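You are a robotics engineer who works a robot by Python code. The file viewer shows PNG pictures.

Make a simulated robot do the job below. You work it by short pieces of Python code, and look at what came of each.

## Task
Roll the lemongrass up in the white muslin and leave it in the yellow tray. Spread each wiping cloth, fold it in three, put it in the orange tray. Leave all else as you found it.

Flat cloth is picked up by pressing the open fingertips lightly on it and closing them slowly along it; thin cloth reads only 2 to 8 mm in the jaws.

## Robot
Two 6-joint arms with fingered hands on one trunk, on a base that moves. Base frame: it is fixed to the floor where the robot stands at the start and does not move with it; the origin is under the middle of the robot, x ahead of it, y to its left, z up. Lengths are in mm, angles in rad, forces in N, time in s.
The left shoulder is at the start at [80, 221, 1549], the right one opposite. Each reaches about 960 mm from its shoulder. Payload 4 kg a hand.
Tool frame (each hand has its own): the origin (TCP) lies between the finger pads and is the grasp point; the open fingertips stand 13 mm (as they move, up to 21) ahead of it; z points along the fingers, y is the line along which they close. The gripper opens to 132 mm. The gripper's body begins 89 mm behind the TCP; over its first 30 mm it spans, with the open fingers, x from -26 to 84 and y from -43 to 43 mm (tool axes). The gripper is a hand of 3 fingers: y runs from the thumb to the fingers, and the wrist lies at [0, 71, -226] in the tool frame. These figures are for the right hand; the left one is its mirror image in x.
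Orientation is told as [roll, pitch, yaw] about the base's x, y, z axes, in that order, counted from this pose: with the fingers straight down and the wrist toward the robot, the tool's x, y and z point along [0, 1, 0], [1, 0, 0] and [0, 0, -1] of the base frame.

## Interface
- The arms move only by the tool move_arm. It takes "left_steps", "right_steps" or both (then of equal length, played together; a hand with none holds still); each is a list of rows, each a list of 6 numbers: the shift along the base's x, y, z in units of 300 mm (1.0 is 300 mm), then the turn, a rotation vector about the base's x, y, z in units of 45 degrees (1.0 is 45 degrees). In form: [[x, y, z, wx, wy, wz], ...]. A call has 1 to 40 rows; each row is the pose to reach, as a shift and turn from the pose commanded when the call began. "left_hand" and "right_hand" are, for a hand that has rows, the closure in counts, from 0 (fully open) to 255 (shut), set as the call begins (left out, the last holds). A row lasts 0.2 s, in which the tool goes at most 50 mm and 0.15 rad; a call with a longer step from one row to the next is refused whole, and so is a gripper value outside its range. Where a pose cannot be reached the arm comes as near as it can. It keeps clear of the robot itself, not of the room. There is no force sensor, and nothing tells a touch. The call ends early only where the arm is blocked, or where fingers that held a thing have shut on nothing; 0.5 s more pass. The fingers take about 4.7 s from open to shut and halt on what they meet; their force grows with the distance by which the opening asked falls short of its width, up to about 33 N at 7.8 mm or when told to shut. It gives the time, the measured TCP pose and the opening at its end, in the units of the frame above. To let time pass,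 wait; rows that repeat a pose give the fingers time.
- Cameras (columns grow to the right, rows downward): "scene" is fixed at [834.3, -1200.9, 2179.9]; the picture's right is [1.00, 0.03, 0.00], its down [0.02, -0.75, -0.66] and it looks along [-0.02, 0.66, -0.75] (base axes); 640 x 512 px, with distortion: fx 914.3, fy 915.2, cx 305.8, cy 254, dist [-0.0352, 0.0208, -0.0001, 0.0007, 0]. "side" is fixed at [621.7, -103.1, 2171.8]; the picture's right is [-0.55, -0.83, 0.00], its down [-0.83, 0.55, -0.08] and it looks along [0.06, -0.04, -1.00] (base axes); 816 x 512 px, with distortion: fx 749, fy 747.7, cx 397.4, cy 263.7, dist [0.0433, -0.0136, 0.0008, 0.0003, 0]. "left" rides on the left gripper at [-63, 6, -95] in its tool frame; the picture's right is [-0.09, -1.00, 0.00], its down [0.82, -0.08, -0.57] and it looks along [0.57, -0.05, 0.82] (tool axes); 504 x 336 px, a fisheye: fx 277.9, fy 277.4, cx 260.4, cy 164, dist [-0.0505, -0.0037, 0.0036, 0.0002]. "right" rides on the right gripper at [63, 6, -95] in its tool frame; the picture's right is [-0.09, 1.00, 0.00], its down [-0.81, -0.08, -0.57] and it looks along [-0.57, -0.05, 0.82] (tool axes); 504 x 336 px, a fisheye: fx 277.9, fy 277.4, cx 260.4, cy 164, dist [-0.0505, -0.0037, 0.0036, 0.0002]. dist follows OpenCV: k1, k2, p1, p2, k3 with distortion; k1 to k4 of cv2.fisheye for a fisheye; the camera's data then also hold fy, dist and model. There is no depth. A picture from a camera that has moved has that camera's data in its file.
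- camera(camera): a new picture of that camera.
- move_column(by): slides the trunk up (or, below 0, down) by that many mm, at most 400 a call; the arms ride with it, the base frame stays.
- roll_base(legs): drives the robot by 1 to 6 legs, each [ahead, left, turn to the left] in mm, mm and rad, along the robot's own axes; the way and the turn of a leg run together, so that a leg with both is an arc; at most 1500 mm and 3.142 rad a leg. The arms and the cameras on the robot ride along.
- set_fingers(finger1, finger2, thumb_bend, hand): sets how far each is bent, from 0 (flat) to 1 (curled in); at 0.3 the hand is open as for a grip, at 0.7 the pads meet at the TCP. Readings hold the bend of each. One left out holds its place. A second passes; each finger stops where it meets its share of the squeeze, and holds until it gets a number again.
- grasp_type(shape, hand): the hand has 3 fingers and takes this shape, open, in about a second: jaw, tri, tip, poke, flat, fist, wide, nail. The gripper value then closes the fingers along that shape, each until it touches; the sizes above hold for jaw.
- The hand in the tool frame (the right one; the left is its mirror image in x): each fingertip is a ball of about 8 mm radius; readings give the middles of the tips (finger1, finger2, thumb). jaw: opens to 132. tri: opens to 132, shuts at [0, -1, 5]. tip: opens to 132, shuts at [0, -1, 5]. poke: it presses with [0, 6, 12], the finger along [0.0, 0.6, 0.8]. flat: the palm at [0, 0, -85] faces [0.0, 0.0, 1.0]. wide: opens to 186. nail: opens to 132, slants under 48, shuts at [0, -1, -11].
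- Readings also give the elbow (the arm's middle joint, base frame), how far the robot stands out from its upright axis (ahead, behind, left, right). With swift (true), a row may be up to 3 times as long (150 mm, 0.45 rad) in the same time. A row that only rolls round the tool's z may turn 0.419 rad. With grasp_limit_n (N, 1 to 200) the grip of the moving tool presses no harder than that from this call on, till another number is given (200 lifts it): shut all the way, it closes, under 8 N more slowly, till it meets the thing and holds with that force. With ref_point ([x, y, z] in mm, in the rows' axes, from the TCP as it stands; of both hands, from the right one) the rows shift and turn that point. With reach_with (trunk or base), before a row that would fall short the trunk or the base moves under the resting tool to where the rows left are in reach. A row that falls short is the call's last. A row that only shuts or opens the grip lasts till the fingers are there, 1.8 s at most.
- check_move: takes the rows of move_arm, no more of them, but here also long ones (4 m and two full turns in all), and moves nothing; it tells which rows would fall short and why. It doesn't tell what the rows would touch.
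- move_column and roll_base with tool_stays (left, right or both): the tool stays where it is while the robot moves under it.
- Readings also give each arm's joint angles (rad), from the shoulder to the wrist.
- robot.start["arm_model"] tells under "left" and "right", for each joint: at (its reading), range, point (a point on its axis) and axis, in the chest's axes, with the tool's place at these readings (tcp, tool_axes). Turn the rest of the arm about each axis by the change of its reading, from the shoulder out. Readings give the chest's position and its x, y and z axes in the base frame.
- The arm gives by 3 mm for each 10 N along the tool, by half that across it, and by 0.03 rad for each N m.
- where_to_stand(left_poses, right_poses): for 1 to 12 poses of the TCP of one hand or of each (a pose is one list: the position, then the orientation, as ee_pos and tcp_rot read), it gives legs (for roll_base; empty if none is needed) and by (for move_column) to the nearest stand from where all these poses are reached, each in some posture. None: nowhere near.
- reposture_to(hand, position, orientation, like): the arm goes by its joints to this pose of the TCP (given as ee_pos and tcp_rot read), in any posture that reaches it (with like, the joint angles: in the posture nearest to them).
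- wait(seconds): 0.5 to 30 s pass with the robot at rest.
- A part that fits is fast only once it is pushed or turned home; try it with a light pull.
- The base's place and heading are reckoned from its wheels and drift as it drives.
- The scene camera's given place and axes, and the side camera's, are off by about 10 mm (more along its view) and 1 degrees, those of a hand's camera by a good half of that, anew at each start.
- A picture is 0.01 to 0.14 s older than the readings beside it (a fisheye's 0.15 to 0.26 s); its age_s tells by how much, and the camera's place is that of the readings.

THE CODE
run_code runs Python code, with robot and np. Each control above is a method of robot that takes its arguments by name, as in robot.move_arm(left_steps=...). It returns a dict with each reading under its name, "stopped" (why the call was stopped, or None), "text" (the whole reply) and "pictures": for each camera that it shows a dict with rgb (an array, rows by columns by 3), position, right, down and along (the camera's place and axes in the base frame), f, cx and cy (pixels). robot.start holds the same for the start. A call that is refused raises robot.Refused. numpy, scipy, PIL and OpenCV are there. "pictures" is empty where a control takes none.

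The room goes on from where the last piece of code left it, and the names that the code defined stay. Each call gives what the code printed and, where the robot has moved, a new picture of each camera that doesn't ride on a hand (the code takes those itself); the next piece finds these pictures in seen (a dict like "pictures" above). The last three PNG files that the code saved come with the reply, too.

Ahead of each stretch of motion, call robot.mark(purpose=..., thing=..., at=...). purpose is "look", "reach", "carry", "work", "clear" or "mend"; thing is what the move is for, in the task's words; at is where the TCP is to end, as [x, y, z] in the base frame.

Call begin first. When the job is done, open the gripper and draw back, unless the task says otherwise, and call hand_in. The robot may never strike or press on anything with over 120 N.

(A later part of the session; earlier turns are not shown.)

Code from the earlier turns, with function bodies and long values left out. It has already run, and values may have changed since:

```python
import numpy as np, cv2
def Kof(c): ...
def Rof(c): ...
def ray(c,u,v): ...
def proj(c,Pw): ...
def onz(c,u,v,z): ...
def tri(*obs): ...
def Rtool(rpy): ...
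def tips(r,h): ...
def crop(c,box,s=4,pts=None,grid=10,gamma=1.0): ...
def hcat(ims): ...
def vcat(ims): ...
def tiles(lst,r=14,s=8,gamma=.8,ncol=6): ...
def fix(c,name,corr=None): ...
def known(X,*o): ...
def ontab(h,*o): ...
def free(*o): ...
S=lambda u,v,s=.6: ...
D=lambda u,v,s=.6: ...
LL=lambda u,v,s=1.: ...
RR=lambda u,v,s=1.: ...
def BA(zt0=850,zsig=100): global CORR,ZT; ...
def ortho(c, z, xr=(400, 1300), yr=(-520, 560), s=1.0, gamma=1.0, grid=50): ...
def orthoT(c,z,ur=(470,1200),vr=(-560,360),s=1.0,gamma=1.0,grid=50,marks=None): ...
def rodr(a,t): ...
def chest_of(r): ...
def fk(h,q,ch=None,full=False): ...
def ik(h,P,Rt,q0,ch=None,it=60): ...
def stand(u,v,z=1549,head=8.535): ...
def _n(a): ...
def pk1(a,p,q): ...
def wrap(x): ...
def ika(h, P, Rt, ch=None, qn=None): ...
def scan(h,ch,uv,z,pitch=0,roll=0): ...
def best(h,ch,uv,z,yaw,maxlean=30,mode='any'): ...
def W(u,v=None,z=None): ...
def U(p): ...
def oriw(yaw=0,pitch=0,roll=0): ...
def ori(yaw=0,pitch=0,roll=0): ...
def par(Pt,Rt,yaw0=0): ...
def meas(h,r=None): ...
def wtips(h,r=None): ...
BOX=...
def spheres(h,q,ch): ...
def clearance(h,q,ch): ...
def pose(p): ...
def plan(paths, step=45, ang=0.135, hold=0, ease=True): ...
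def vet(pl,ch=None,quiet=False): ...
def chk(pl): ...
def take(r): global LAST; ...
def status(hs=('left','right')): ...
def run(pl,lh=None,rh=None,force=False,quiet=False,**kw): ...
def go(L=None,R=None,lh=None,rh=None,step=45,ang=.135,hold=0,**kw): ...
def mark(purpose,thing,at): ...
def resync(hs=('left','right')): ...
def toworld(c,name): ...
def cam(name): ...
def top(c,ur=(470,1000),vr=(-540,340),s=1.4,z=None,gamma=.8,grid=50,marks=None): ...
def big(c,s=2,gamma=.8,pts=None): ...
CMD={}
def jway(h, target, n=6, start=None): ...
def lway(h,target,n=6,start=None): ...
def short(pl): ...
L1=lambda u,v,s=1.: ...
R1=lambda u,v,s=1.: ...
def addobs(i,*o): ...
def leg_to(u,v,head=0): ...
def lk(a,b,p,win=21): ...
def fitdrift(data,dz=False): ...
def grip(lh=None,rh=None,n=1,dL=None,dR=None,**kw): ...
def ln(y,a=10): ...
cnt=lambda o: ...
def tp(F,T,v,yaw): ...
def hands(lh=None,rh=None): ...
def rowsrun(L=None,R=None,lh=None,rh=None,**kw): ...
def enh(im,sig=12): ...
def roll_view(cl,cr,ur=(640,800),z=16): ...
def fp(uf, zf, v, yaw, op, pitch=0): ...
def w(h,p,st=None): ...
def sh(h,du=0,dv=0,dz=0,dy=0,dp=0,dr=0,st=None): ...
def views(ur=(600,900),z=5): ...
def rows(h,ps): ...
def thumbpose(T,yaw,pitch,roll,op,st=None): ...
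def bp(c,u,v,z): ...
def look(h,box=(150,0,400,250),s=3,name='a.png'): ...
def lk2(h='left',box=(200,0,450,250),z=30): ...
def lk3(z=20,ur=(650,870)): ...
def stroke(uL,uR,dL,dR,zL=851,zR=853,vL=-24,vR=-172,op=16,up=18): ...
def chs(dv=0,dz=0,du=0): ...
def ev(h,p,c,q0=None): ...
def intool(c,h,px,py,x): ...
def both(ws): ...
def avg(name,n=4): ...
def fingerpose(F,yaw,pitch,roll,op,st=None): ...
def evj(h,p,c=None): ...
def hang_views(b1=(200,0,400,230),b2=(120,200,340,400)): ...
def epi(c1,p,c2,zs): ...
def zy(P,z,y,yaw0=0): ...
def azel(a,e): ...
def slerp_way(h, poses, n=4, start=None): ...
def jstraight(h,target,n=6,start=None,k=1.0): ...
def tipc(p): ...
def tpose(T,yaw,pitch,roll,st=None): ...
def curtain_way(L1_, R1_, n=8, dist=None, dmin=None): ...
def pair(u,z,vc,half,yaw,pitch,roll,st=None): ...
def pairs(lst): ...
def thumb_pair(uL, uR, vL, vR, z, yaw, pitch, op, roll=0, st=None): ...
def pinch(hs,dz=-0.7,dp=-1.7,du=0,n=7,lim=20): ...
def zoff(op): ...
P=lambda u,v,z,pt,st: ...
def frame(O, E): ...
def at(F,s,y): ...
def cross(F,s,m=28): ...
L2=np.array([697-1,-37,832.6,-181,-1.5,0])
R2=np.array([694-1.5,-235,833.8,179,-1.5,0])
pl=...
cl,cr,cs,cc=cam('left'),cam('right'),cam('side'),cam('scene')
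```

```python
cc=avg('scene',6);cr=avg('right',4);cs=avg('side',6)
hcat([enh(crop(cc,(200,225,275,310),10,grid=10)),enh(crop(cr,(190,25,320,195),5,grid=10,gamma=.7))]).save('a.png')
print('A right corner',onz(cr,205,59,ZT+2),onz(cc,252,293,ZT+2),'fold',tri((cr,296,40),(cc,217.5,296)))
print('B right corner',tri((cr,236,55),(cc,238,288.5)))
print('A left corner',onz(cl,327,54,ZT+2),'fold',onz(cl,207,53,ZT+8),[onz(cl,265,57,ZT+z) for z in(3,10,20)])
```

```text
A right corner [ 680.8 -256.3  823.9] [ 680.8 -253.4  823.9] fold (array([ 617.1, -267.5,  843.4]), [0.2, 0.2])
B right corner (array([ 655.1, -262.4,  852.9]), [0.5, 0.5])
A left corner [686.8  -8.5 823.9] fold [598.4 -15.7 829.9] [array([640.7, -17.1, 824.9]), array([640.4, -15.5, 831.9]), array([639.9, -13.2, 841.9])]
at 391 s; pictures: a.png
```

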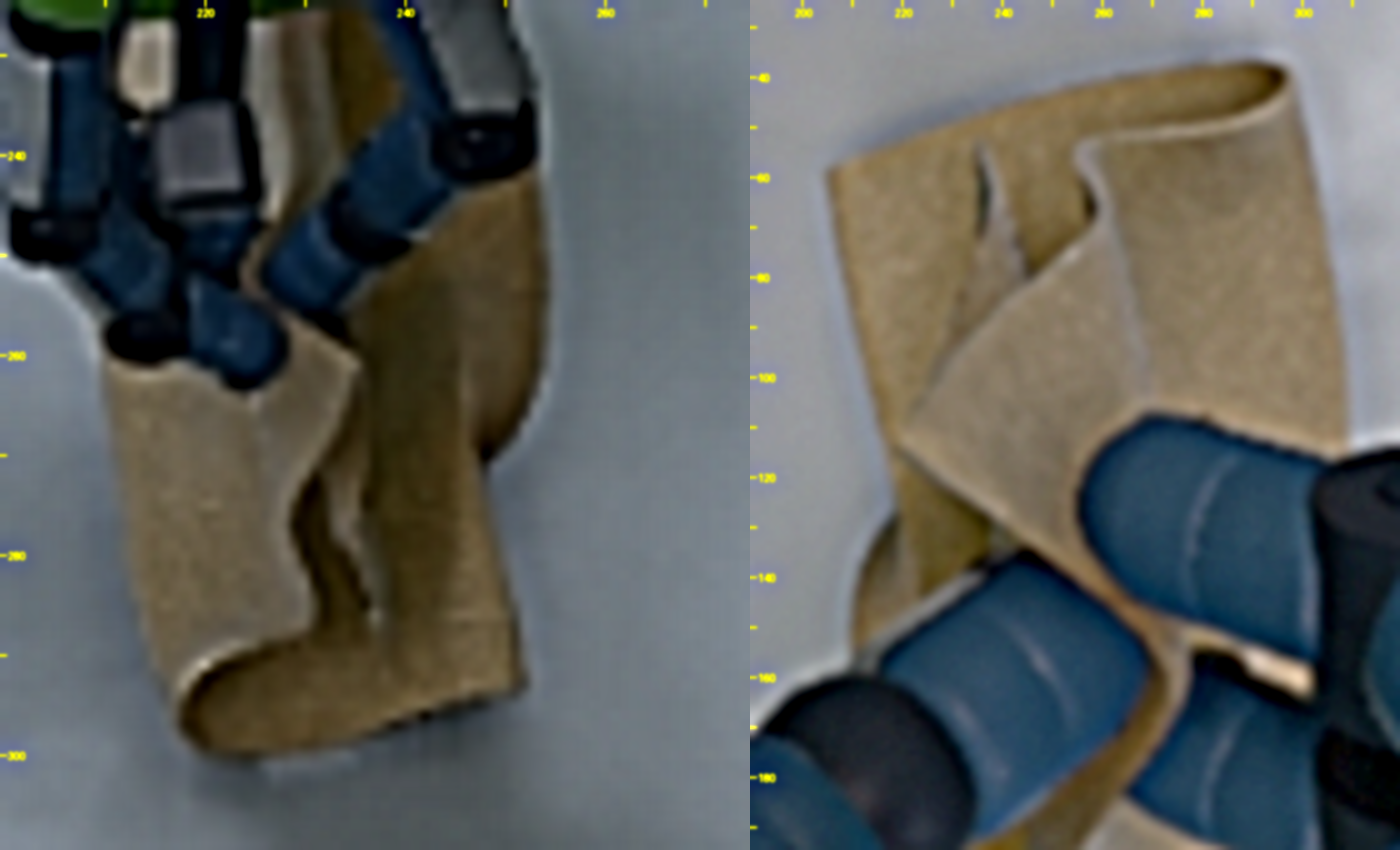

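```python
ims=[top(c,(580,730),(-290,10),3,z=ZT+2,grid=20,gamma=.7) for c in (cs,cc,cr,cl)]
vcat([hcat(ims[:2]),hcat(ims[2:])]).save('a.png')
```

```text
at 391 s; pictures: a.png
```

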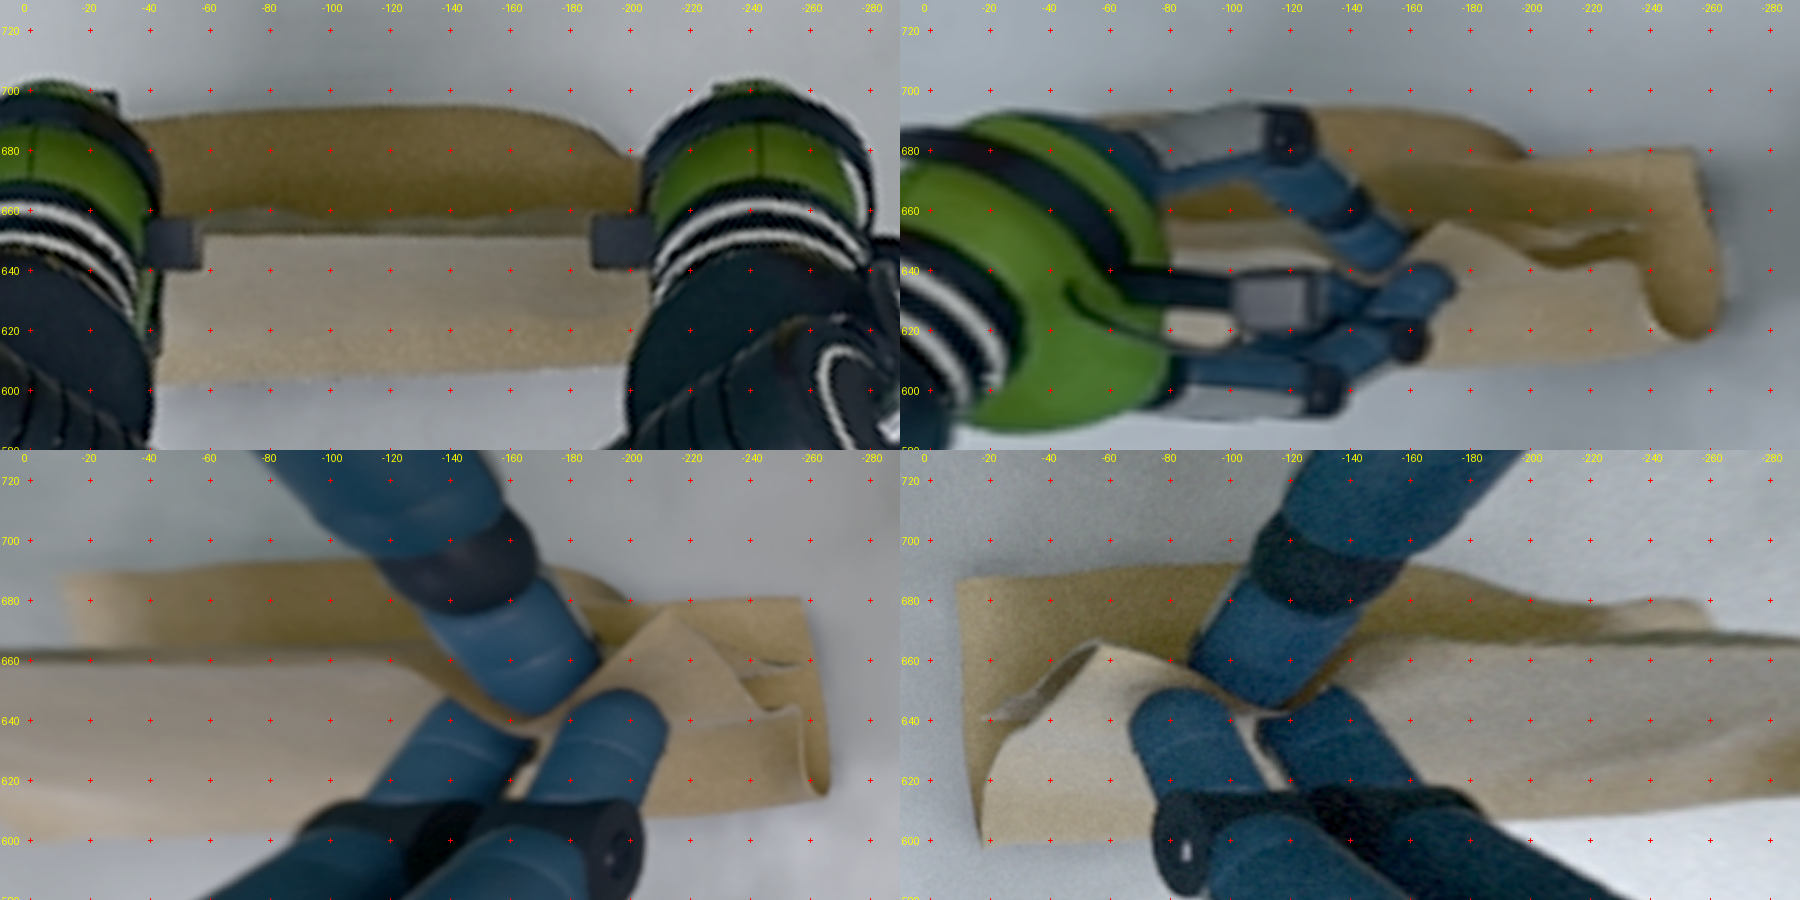

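```python
pl=plan(pairs([(622,927,-136,99,179.6,0,0,9),(623,914,-136,99,179.6,-3,0,9),(640,896,-136,99,179.6,-8,0,13),(668,872,-136,99,179.6,-14,0,14),(694,853,-136,99,179.6,-20,0,12),(706,847,-136,99,179.6,-21,0,8)]))
run(pl,quiet=True)
mark('clear','tan wiping cloth',(722,-235,854))
pl=plan(pairs([(722,850,-136,99,179.6,-16,0)]),step=3,ang=.03);print(len(pl['left']))
run(pl,lh=cnt(36),rh=cnt(36))
cl,cr,cs,cc=cam('left'),cam('right'),cam('side'),cam('scene')
hcat([top(cs,(490,900),(-340,60),2),crop(cc,(170,170,370,320),4,grid=20)]).save('a.png')
hcat([crop(cl,(40,20,340,300),3,grid=20,gamma=.7),crop(cr,(180,20,480,300),3,grid=20,gamma=.7)]).save('b.png')
```

```text
6
left: 6 rows, limit margin(row,joint) (np.float64(0.269), 0, 6), reach 130, dq 0.01, clear 93 palm/table, q [-0.36, -0.05, 0.0, 1.45, -0.17, -1.02, -2.71]
right: 6 rows, limit margin(row,joint) (np.float64(0.256), 0, 6), reach 130, dq 0.01, clear 93 palm/table, q [-0.35, -0.05, 0.0, 1.45, -0.17, -1.02, -2.73]
arm-arm 55
t 396.6 chest [ 312.  -134.7 1559.5]
 left at [ 724.2  -36.7  854.6 -179.6  -16.    -0.3] err [ 0.9  0.3 -0.2  0.   0.  -0.3] open 36.8 bend [0.59, 0.59, 0.59] tipz [27.1 27.3 13.6]
 right at [ 724.8 -235.3  853.9  179.5  -16.1   -0.1] err [ 1.4 -0.3 -0.9 -0.1 -0.1 -0.1] open 38.2 bend [0.59, 0.59, 0.58] tipz [26.4 26.9 12.7]
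at 397 s; pictures: scene, side, a.png, b.png
```

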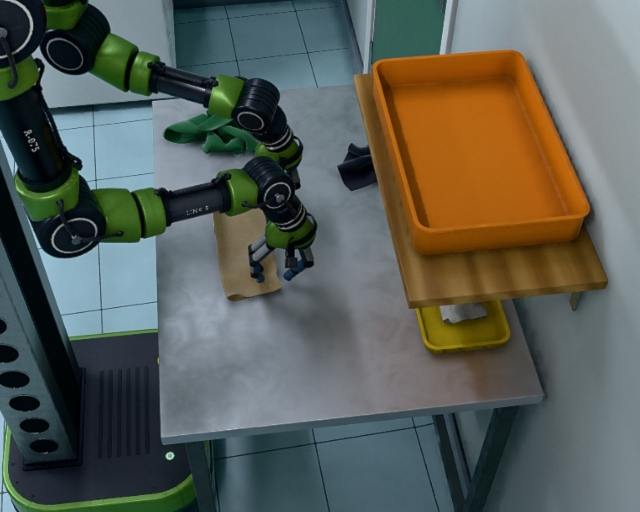

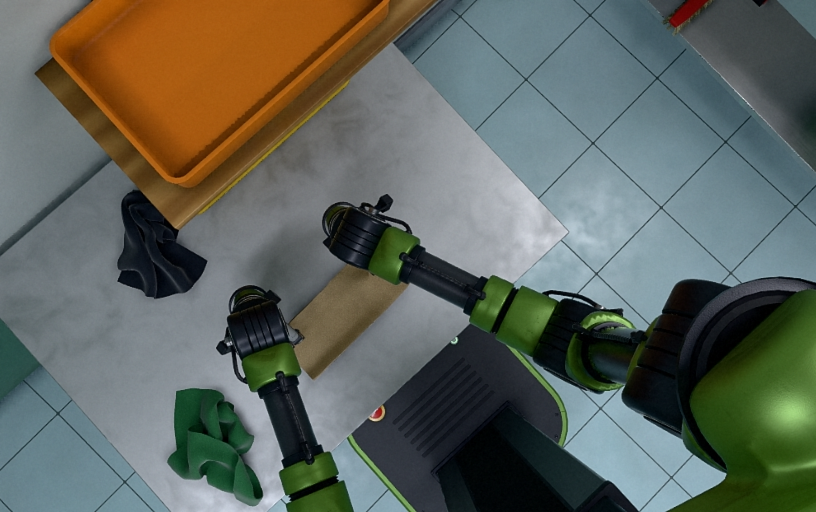

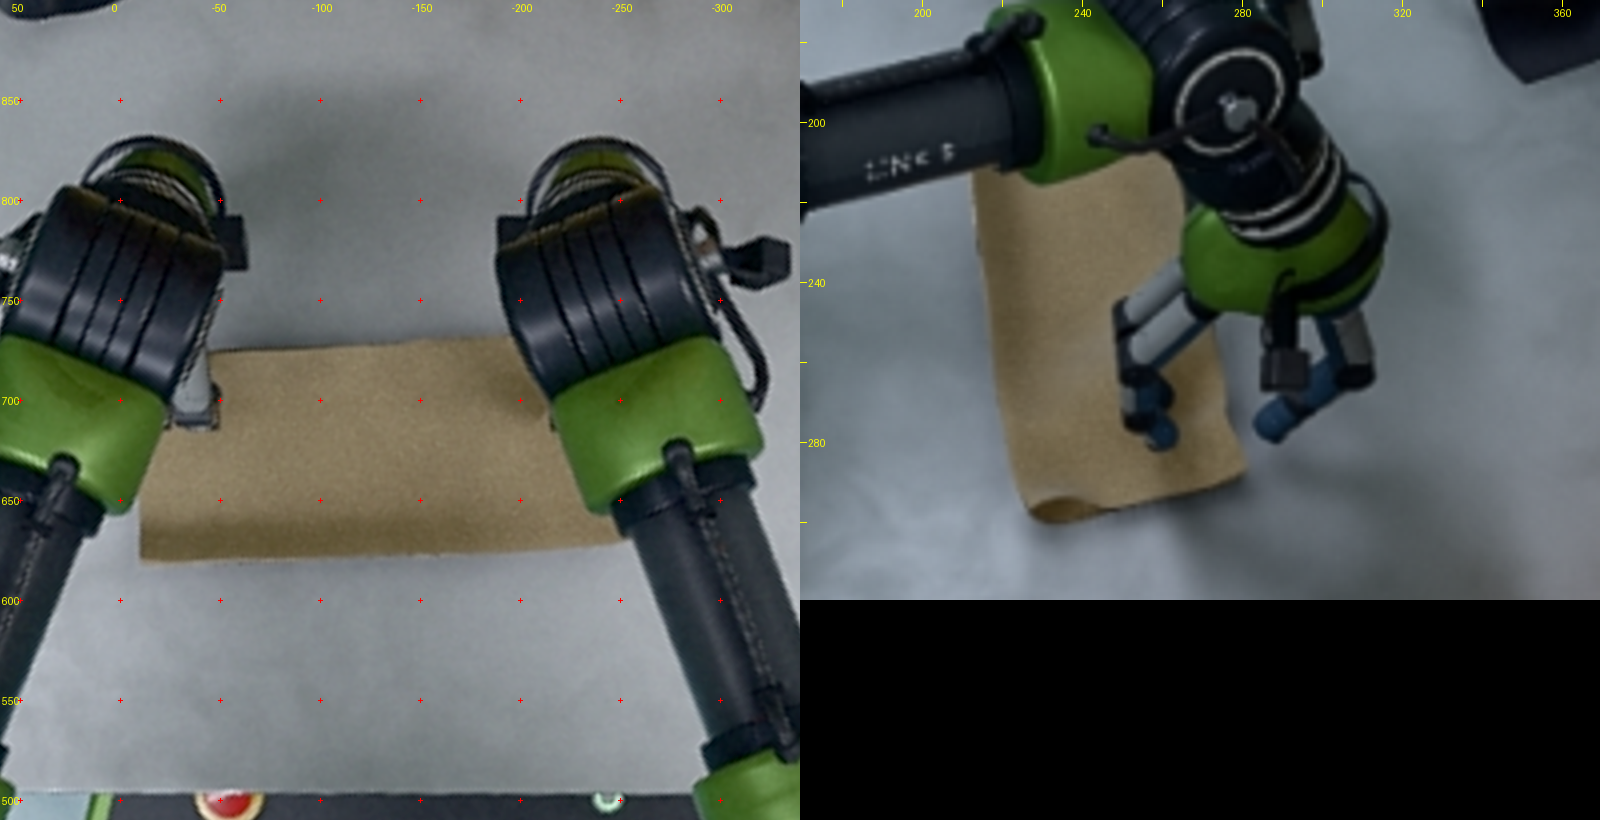

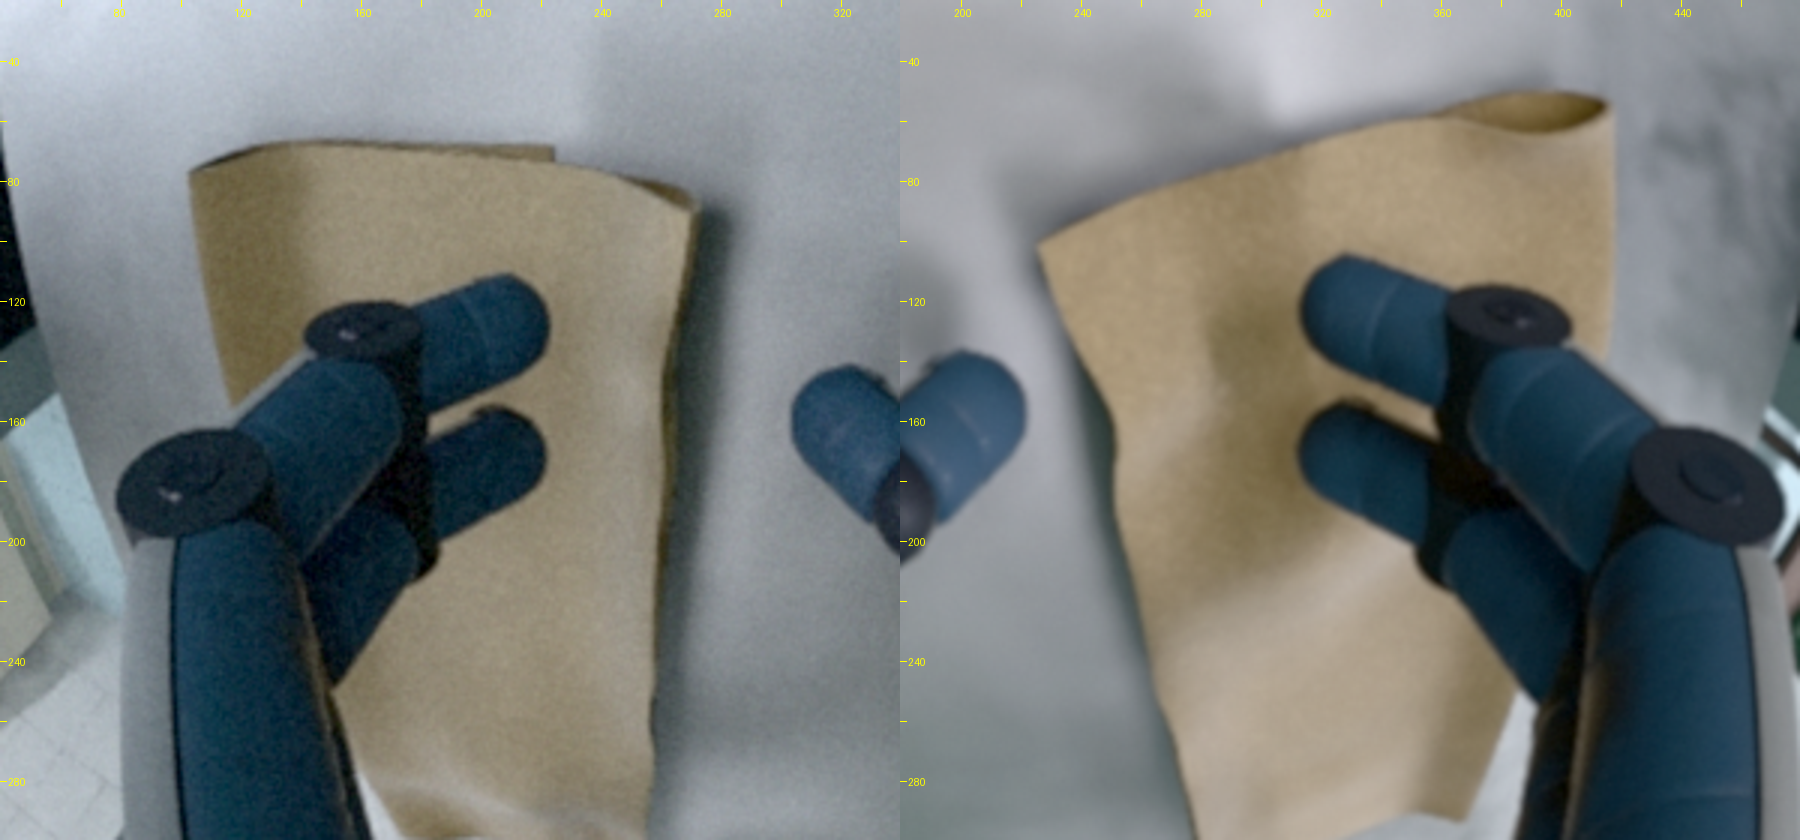

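```python
def hand_pts(p,op=0):
    R=oriw(*p[3:6]);k=47+op*.35;o=9+op/2
    P=[(0,-o,5),(12,o,5),(-12,o,5),(0,-k,-52),(12,k,-52),(-12,k,-52),(0,-(o+k)/2,-24),(12,(o+k)/2,-24),(-12,(o+k)/2,-24)]
    return np.array(p[:3])+np.array(P)@R.T
def fclear(ps,op=0,skip=('table',)):
    b=(1e9,'')
    for p in ps:
        for x in hand_pts(p,op):
            for k,(lo,hi) in BOX.items():
                if k in skip: continue
                b=min(b,(np.linalg.norm(np.maximum(0,np.maximum(np.array(lo)-x,x-np.array(hi))))-10,k))
    return b
sv={h:CMD[h].copy() for h in CMD}
CMD['left']=np.array([659,-37,833,-178,0,0.]);CMD['right']=np.array([664,-235,834,181,0,0.])
way=[(675,900,-136,99,180,0,0),(760,1060,-136,99,179,2,0),(812,1190,-140,99,178,2,0),(850,1280,-160,99,177,4,0),(930,1305,-205,99,177,8,0),(1040,1290,-243,99,177,10,0),(1105,1235,-245,99,177,10,0),(1078,1190,-245,99,178,6,0),(1088,1174,-245,99,178,0,0)]
pl=plan(pairs(way),step=35);vet(pl);print(fclear(pl['left']),fclear(pl['right']),fclear(pl['right'][-1:],34))
for i in range(len(pl['right'])): print(np.round(pl['right'][i][:3]),evj('right',pl['right'][i]),evj('left',pl['left'][i]))
CMD.update(sv)
```

```text
left: 26 rows, limit margin(row,joint) (np.float64(0.101), 13, 6), reach 30, dq 0.27, clear 34 palm/o_left, q [-0.36, 0.96, 0.0, 0.79, -0.28, -1.12, -2.71]
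right: 26 rows, limit margin(row,joint) (np.float64(-0.083), 25, 6), reach 70, dq 0.22, clear 45 palm/wall, q [-0.02, 0.8, 0.0, 1.1, -0.04, -1.21, -3.09]
arm-arm 45
(np.float64(4.0), 'shelf') (np.float64(4.0), 'shelf') (np.float64(2.132293603026042), 'o_back')
[ 668. -235.  867.] 0.59/6 0.65/6
[ 674. -235.  899.] 0.53/6 0.55/6
[ 683. -235.  931.] 0.47/6 0.48/6
[ 698. -235.  961.] 0.41/6 0.42/6
[ 716. -235.  990.] 0.36/6 0.37/6
[ 734. -235. 1019.] 0.31/6 0.32/6
[ 751. -235. 1048.] 0.27/6 0.28/6
[ 766. -235. 1078.] 0.23/6 0.24/6
[ 779. -236. 1110.] 0.19/6 0.21/6
[ 791. -236. 1141.] 0.16/6 0.18/6
[ 803. -238. 1173.] 0.13/6 0.15/6
[ 815. -240. 1204.] 0.10/6 0.13/6
[ 826. -244. 1236.] 0.08/6 0.11/6
[ 837. -251. 1267.] 0.05/6 0.10/6
[ 858. -264. 1290.] 0.02/6 0.10/6
[ 885. -280. 1302.] -0.01/6 0.12/6
[ 914. -296. 1309.] -0.03/6 0.14/6
[ 944. -311. 1310.] -0.04/6 0.16/6
[ 975. -324. 1307.] -0.06/6 0.18/6
[1007. -336. 1302.] -0.07/6 0.21/6
[1039. -342. 1295.] -0.07/6 0.23/6
[1070. -343. 1281.] -0.07/6 0.25/6
[1095. -344. 1259.] -0.07/6 0.28/6
[1100. -344. 1228.] -0.07/6 0.30/6
[1080. -344. 1201.] -0.08/6 0.29/6
[1088. -344. 1179.] -0.08/6 0.29/6
at 397 s; pictures: none, as the robot has not moved
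```

```python
L2=np.array([659.5-.6,-38,832.6,-178.5,-.6,0]);R2=np.array([665-2,-232,833.6,178,-.6,0])
mark('reach','folded tan wiping cloth',R2)
go(L=[(716,-37,872,-179.5,-12,0,18),(676,-38,872,-179,-3,0,22),(*L2[:2],852,*L2[3:],15),(*L2[:2],840,*L2[3:],9),(*L2,6)],
   R=[(717,-235,872,179,-12,0),(679,-233,872,178.5,-3,0),(*R2[:2],853,*R2[3:]),(*R2[:2],841,*R2[3:]),tuple(R2)],lh=cnt(31),rh=cnt(31))
cl,cr=cam('left'),cam('right')
hcat([top(cl,(600,760),(-130,30),5,z=ZT+3,grid=20,marks=wtips('left')),top(cr,(600,760),(-300,-140),5,z=ZT+3,grid=20,marks=wtips('right'))]).save('b.png')
```

```text
left: 8 rows, limit margin(row,joint) (np.float64(0.315), 0, 6), reach 156, dq 0.12, clear 81 palm/table, q [-0.56, -0.31, 0.0, 1.6, -0.53, -0.76, -2.27]
right: 8 rows, limit margin(row,joint) (np.float64(0.31), 0, 6), reach 155, dq 0.11, clear 82 palm/table, q [-0.55, -0.3, 0.0, 1.59, -0.52, -0.76, -2.28]
arm-arm 55
t 398.7 chest [ 309.  -134.6 1559.8]
 left at [ 659.5  -38.2  836.2 -178.5   -0.5   -0.1] err [ 0.6 -0.2  3.6  0.   0.1 -0.1] open 31.3 bend [0.61, 0.61, 0.6] tipz [1.2 1.9 1.8]
 right at [ 664.7 -232.1  836.4  178.2   -0.1    0. ] err [ 1.7 -0.1  2.8  0.2  0.5  0. ] open 31.5 bend [0.61, 0.61, 0.61] tipz [2.4 1.2 1.5]
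at 399 s; pictures: scene, side, b.png
```

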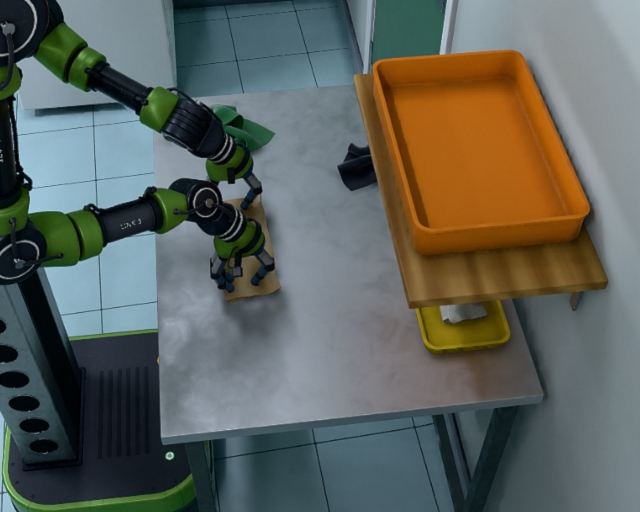

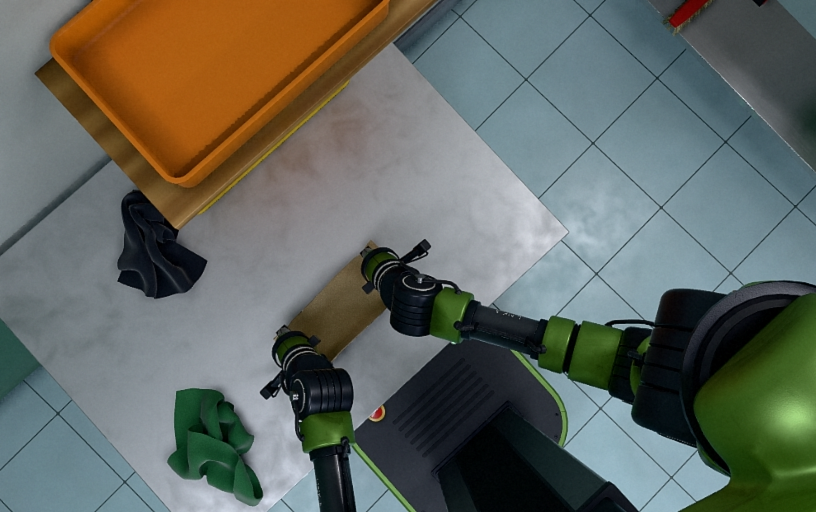

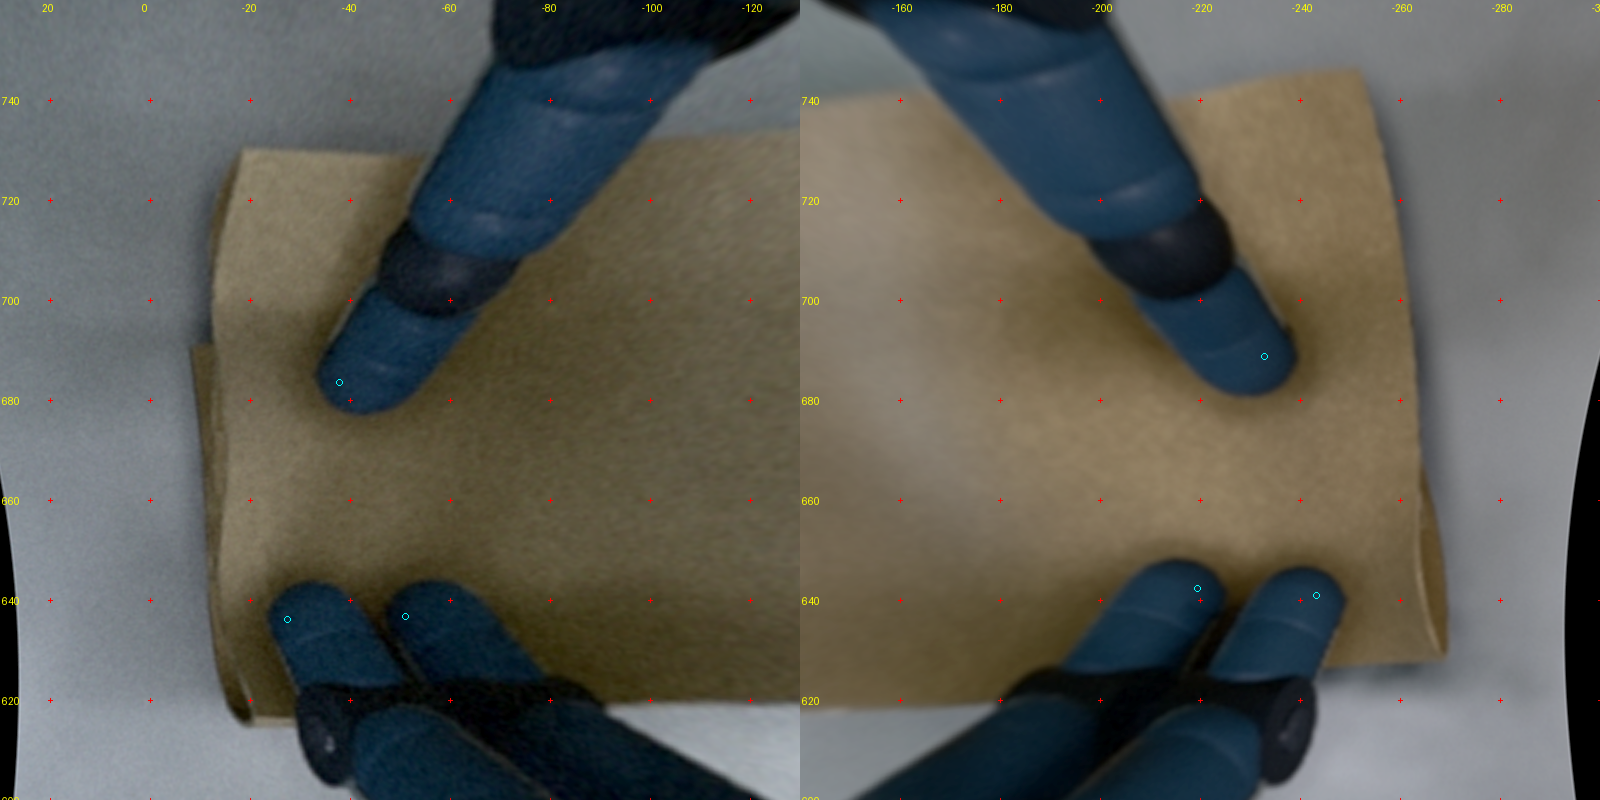

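```python
go(R=[(661,-229,841,178,-.6,0,7),(657,-227,841,178,-.6,0,3),(656,-227,833.6,178,-.6,0,7)],rh=cnt(26),quiet=True)
pinch(('left','right'),dz=0,dp=0,n=8,lim=25)
cl,cr,cs=cam('left'),cam('right'),cam('side')
hcat([crop(cl,(130,40,400,280),3,grid=20,gamma=.7),crop(cr,(130,40,400,280),3,grid=20,gamma=.7)]).save('b.png')
```

```text
left: 8 rows, limit margin(row,joint) (np.float64(0.731), 0, 6), reach 164, dq 0.00, clear 81 palm/table, q [-0.55, -0.31, 0.0, 1.59, -0.53, -0.76, -2.27]
right: 8 rows, limit margin(row,joint) (np.float64(0.758), 0, 6), reach 165, dq 0.00, clear 82 palm/table, q [-0.57, -0.31, 0.0, 1.59, -0.54, -0.77, -2.24]
arm-arm 56
t 403.1 chest [ 309.9 -134.7 1559.6]
 left at [ 659.4  -38.4  833.9 -178.5   -0.5   -0.2] err [ 0.5 -0.4  1.3  0.   0.1 -0.2] open 8.7 bend [0.74, 0.72, 0.67] tipz [4.2 0.4 3.9]
 right at [ 656.6 -226.8  834.7  178.2   -0.7    0. ] err [ 0.6  0.2  1.1  0.2 -0.1  0. ] open 9.2 bend [0.72, 0.72, 0.8] tipz [3.1 3.1 4.4]
at 403 s; pictures: scene, side, b.png
```

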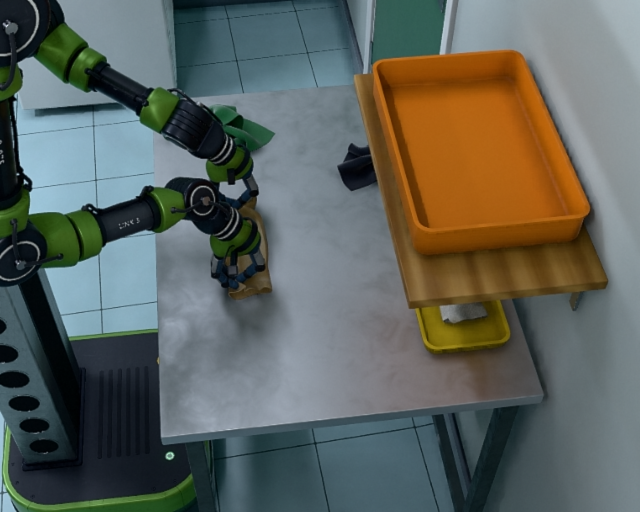

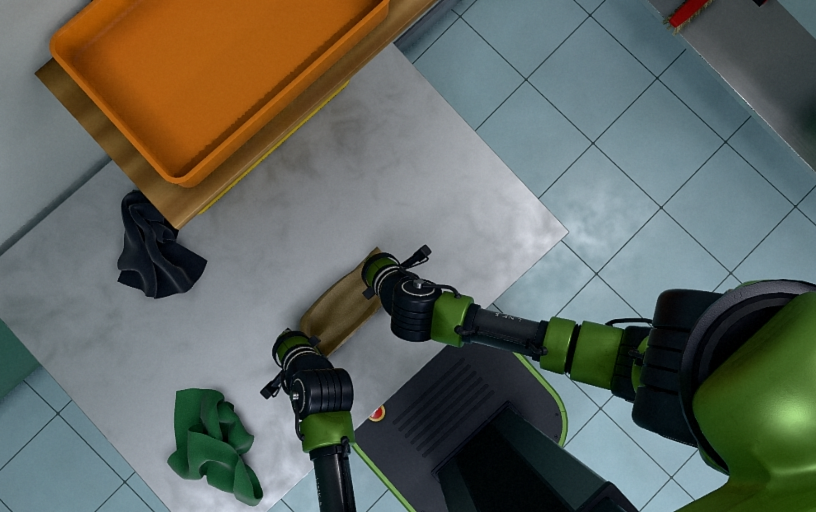

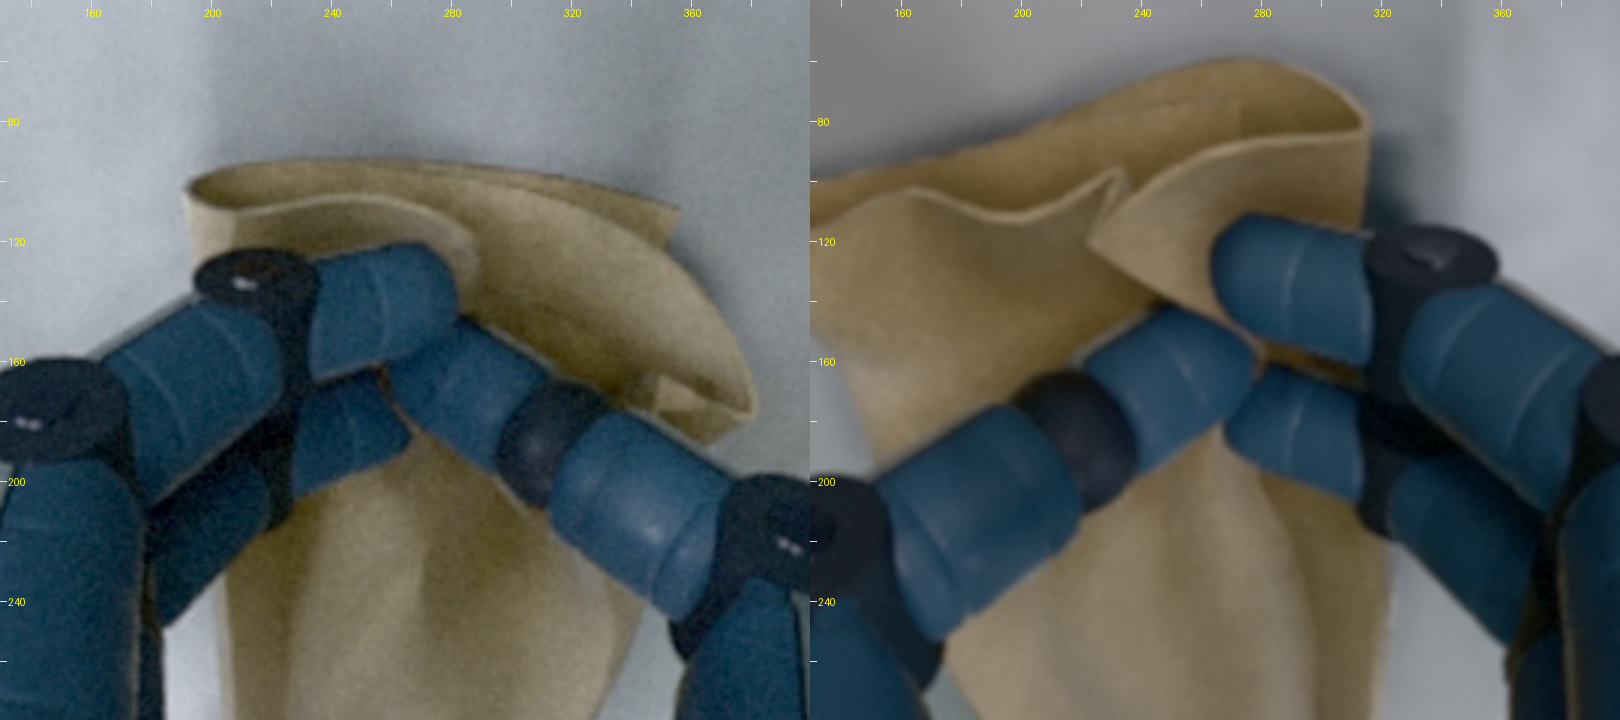

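```python
mark('mend','folded tan wiping cloth',CMD['right'])
pl={h:np.array([CMD[h]+np.r_[0,0,.6,0,0,0]]*8) for h in('left','right')}
run(pl,lh=cnt(38),rh=cnt(32),grasp_limit_n=200)
cl,cr,cs=cam('left'),cam('right'),cam('side')
hcat([crop(cl,(100,40,420,280),3,grid=20,gamma=.7),crop(cr,(110,40,400,280),3,grid=20,gamma=.7)]).save('b.png')
top(cs,(560,800),(-340,60),3).save('a.png')
```

```text
left: 8 rows, limit margin(row,joint) (np.float64(0.731), 0, 6), reach 165, dq 0.00, clear 81 palm/table, q [-0.55, -0.31, 0.0, 1.59, -0.53, -0.76, -2.27]
right: 8 rows, limit margin(row,joint) (np.float64(0.759), 0, 6), reach 166, dq 0.00, clear 82 palm/table, q [-0.58, -0.31, 0.0, 1.6, -0.54, -0.78, -2.24]
arm-arm 56
t 405.9 chest [ 309.8 -134.6 1559.6]
 left at [ 658.9  -38.3  835.2 -178.5   -0.5   -0.2] err [-0.  -0.3  2.   0.   0.1 -0.2] open 14.3 bend [0.66, 0.64, 0.68] tipz [0.4 0.2 3.6]
 right at [ 658.6 -226.5  837.3  178.2    0.     0.1] err [2.6 0.5 3.1 0.2 0.6 0.1] open 31.7 bend [0.6, 0.6, 0.61] tipz [2.5 1.2 3.1]
at 406 s; pictures: scene, side, b.png, a.png
```

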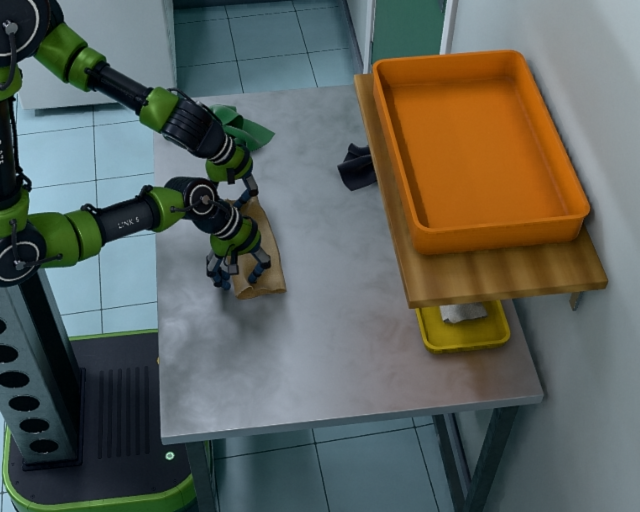

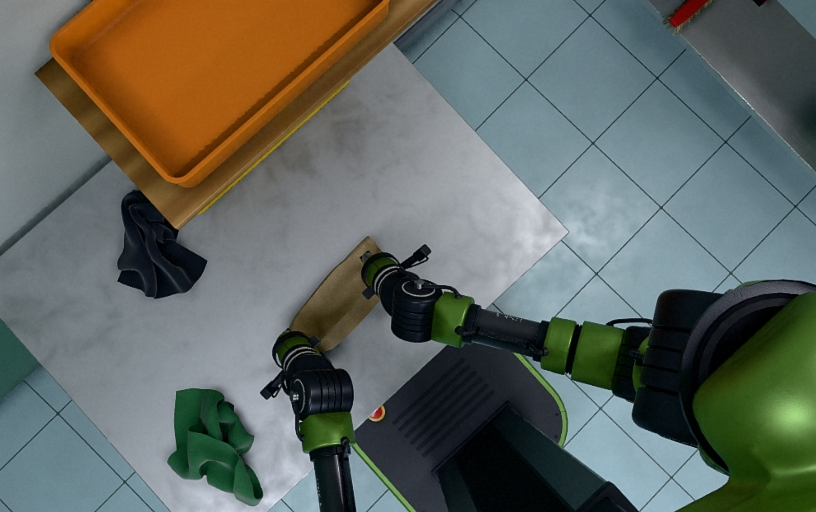

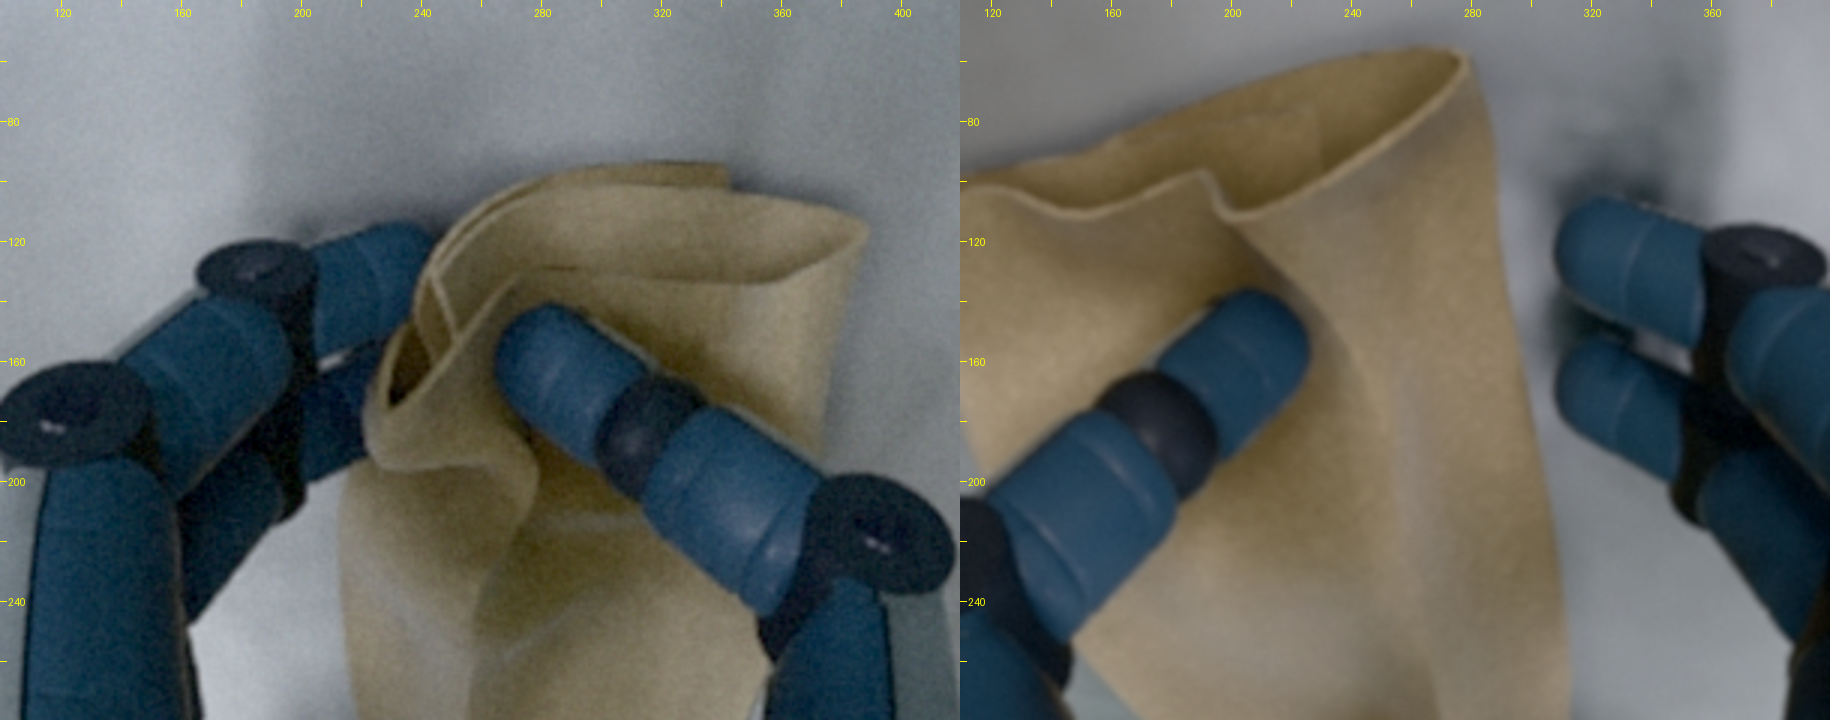

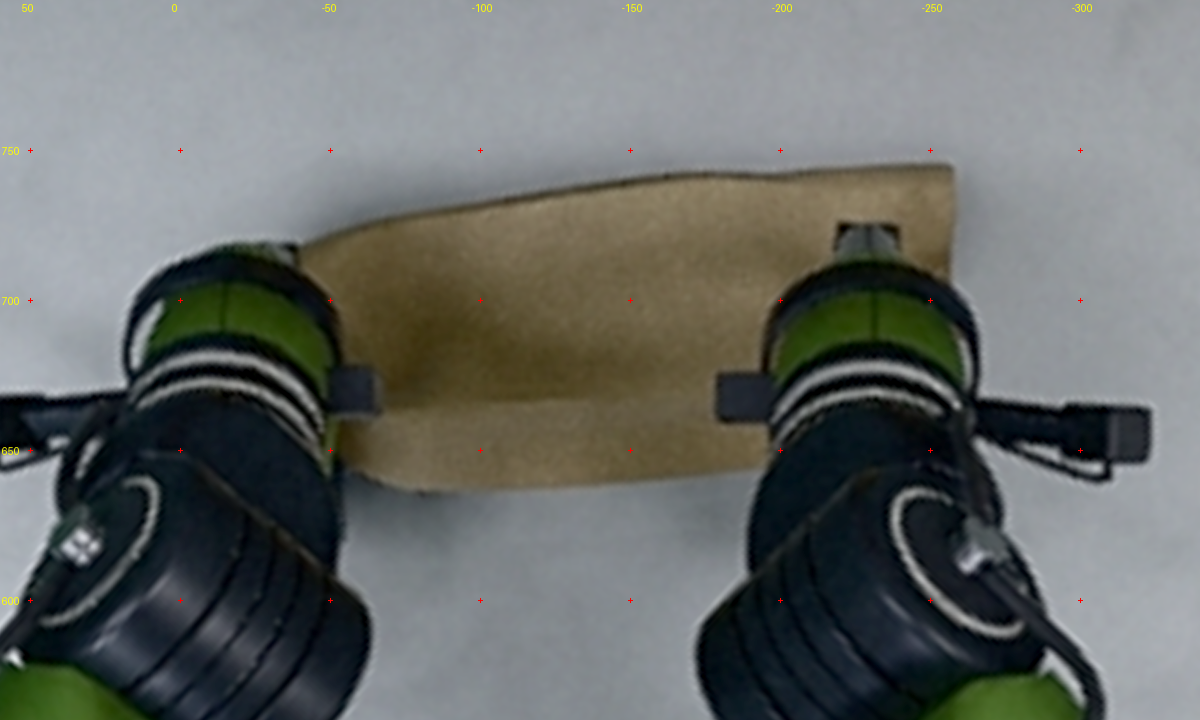

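```python
cc=avg('scene',5);cr=avg('right',3)
hcat([enh(crop(cc,(205,250,300,310),9,grid=10)),top(cr,(600,760),(-300,-140),5,z=ZT+2,grid=20,marks=wtips('right'))]).save('a.png')
print(wtips('right'),wtips('left'))
print(tri((cr,278,60),(cc,236.5,296)), onz(cr,227,73,ZT+2))
```

```text
[[ 633.9 -237.5  832.4]
 [ 633.6 -214.2  831. ]
 [ 683.4 -227.7  833. ]] [[643.5 -26.8 830.3]
 [640.8 -51.2 830.1]
 [667.8 -38.7 833.4]]
(array([ 650.8, -266.7,  836.8]), [0.8, 0.8]) [ 670.3 -260.5  823.9]
at 406 s; pictures: a.png
```

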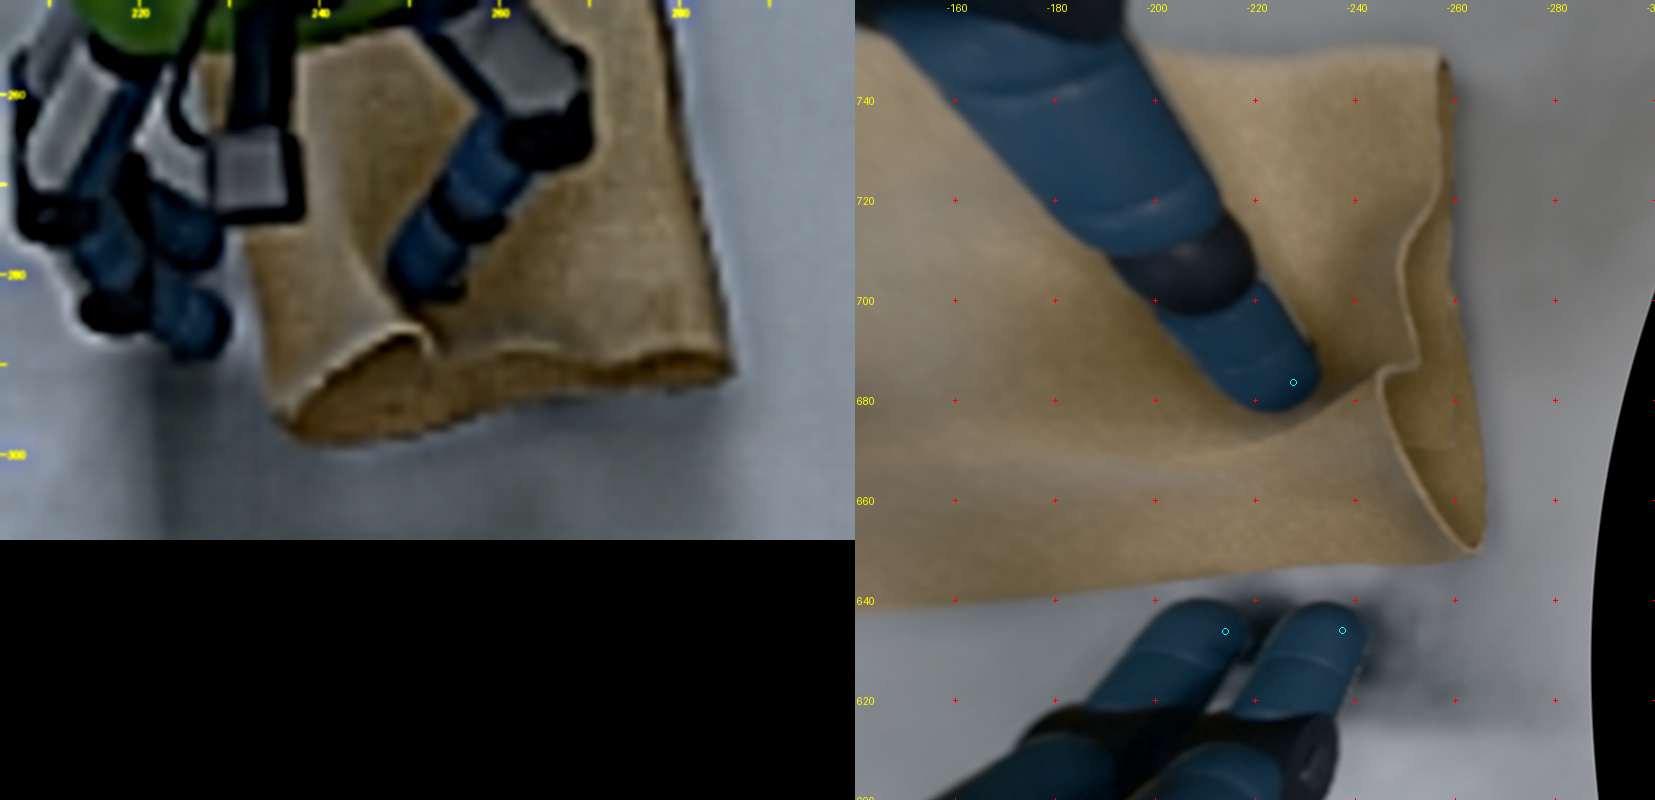

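```python
mark('reach','folded tan wiping cloth',(686,-227,835))
l0=CMD['left'].copy();l0[2]=834.2
R_rows=[(657,-227,838.5,178,6,0),(662,-227,839,178,7,0),(667,-227,839,178,7,0),(670,-227,838,178,5,0),(670.5,-227,835.6,178,2,0)]
run({'left':np.array([l0]*5),'right':np.array(R_rows,float)},lh=255,grasp_limit_n=25)
cl,cr=cam('left'),cam('right')
hcat([crop(cl,(100,40,420,280),3,grid=20,gamma=.7),crop(cr,(110,40,400,280),3,grid=20,gamma=.7)]).save('b.png')
```

```text
left: 5 rows, limit margin(row,joint) (np.float64(0.729), 0, 6), reach 166, dq 0.00, clear 82 palm/table, q [-0.55, -0.31, 0.0, 1.6, -0.53, -0.76, -2.27]
right: 5 rows, limit margin(row,joint) (np.float64(0.789), 4, 6), reach 162, dq 0.09, clear 84 palm/table, q [-0.57, -0.3, 0.0, 1.58, -0.59, -0.74, -2.21]
arm-arm 57
t 407.5 chest [ 310.5 -134.6 1559.6]
 left at [ 659.5  -38.4  834.5 -178.5   -0.7   -0.2] err [ 0.6 -0.4  0.3  0.  -0.1 -0.2] open 11.0 bend [0.69, 0.69, 0.78] tipz [1.6 2.  3.9]
 right at [ 672.2 -227.2  836.3  178.1    2.    -0.2] err [ 1.7 -0.2  0.7  0.1  0.  -0.2] open 32.2 bend [0.6, 0.6, 0.6] tipz [0.7 0.1 3. ]
at 407 s; pictures: scene, side, b.png
```

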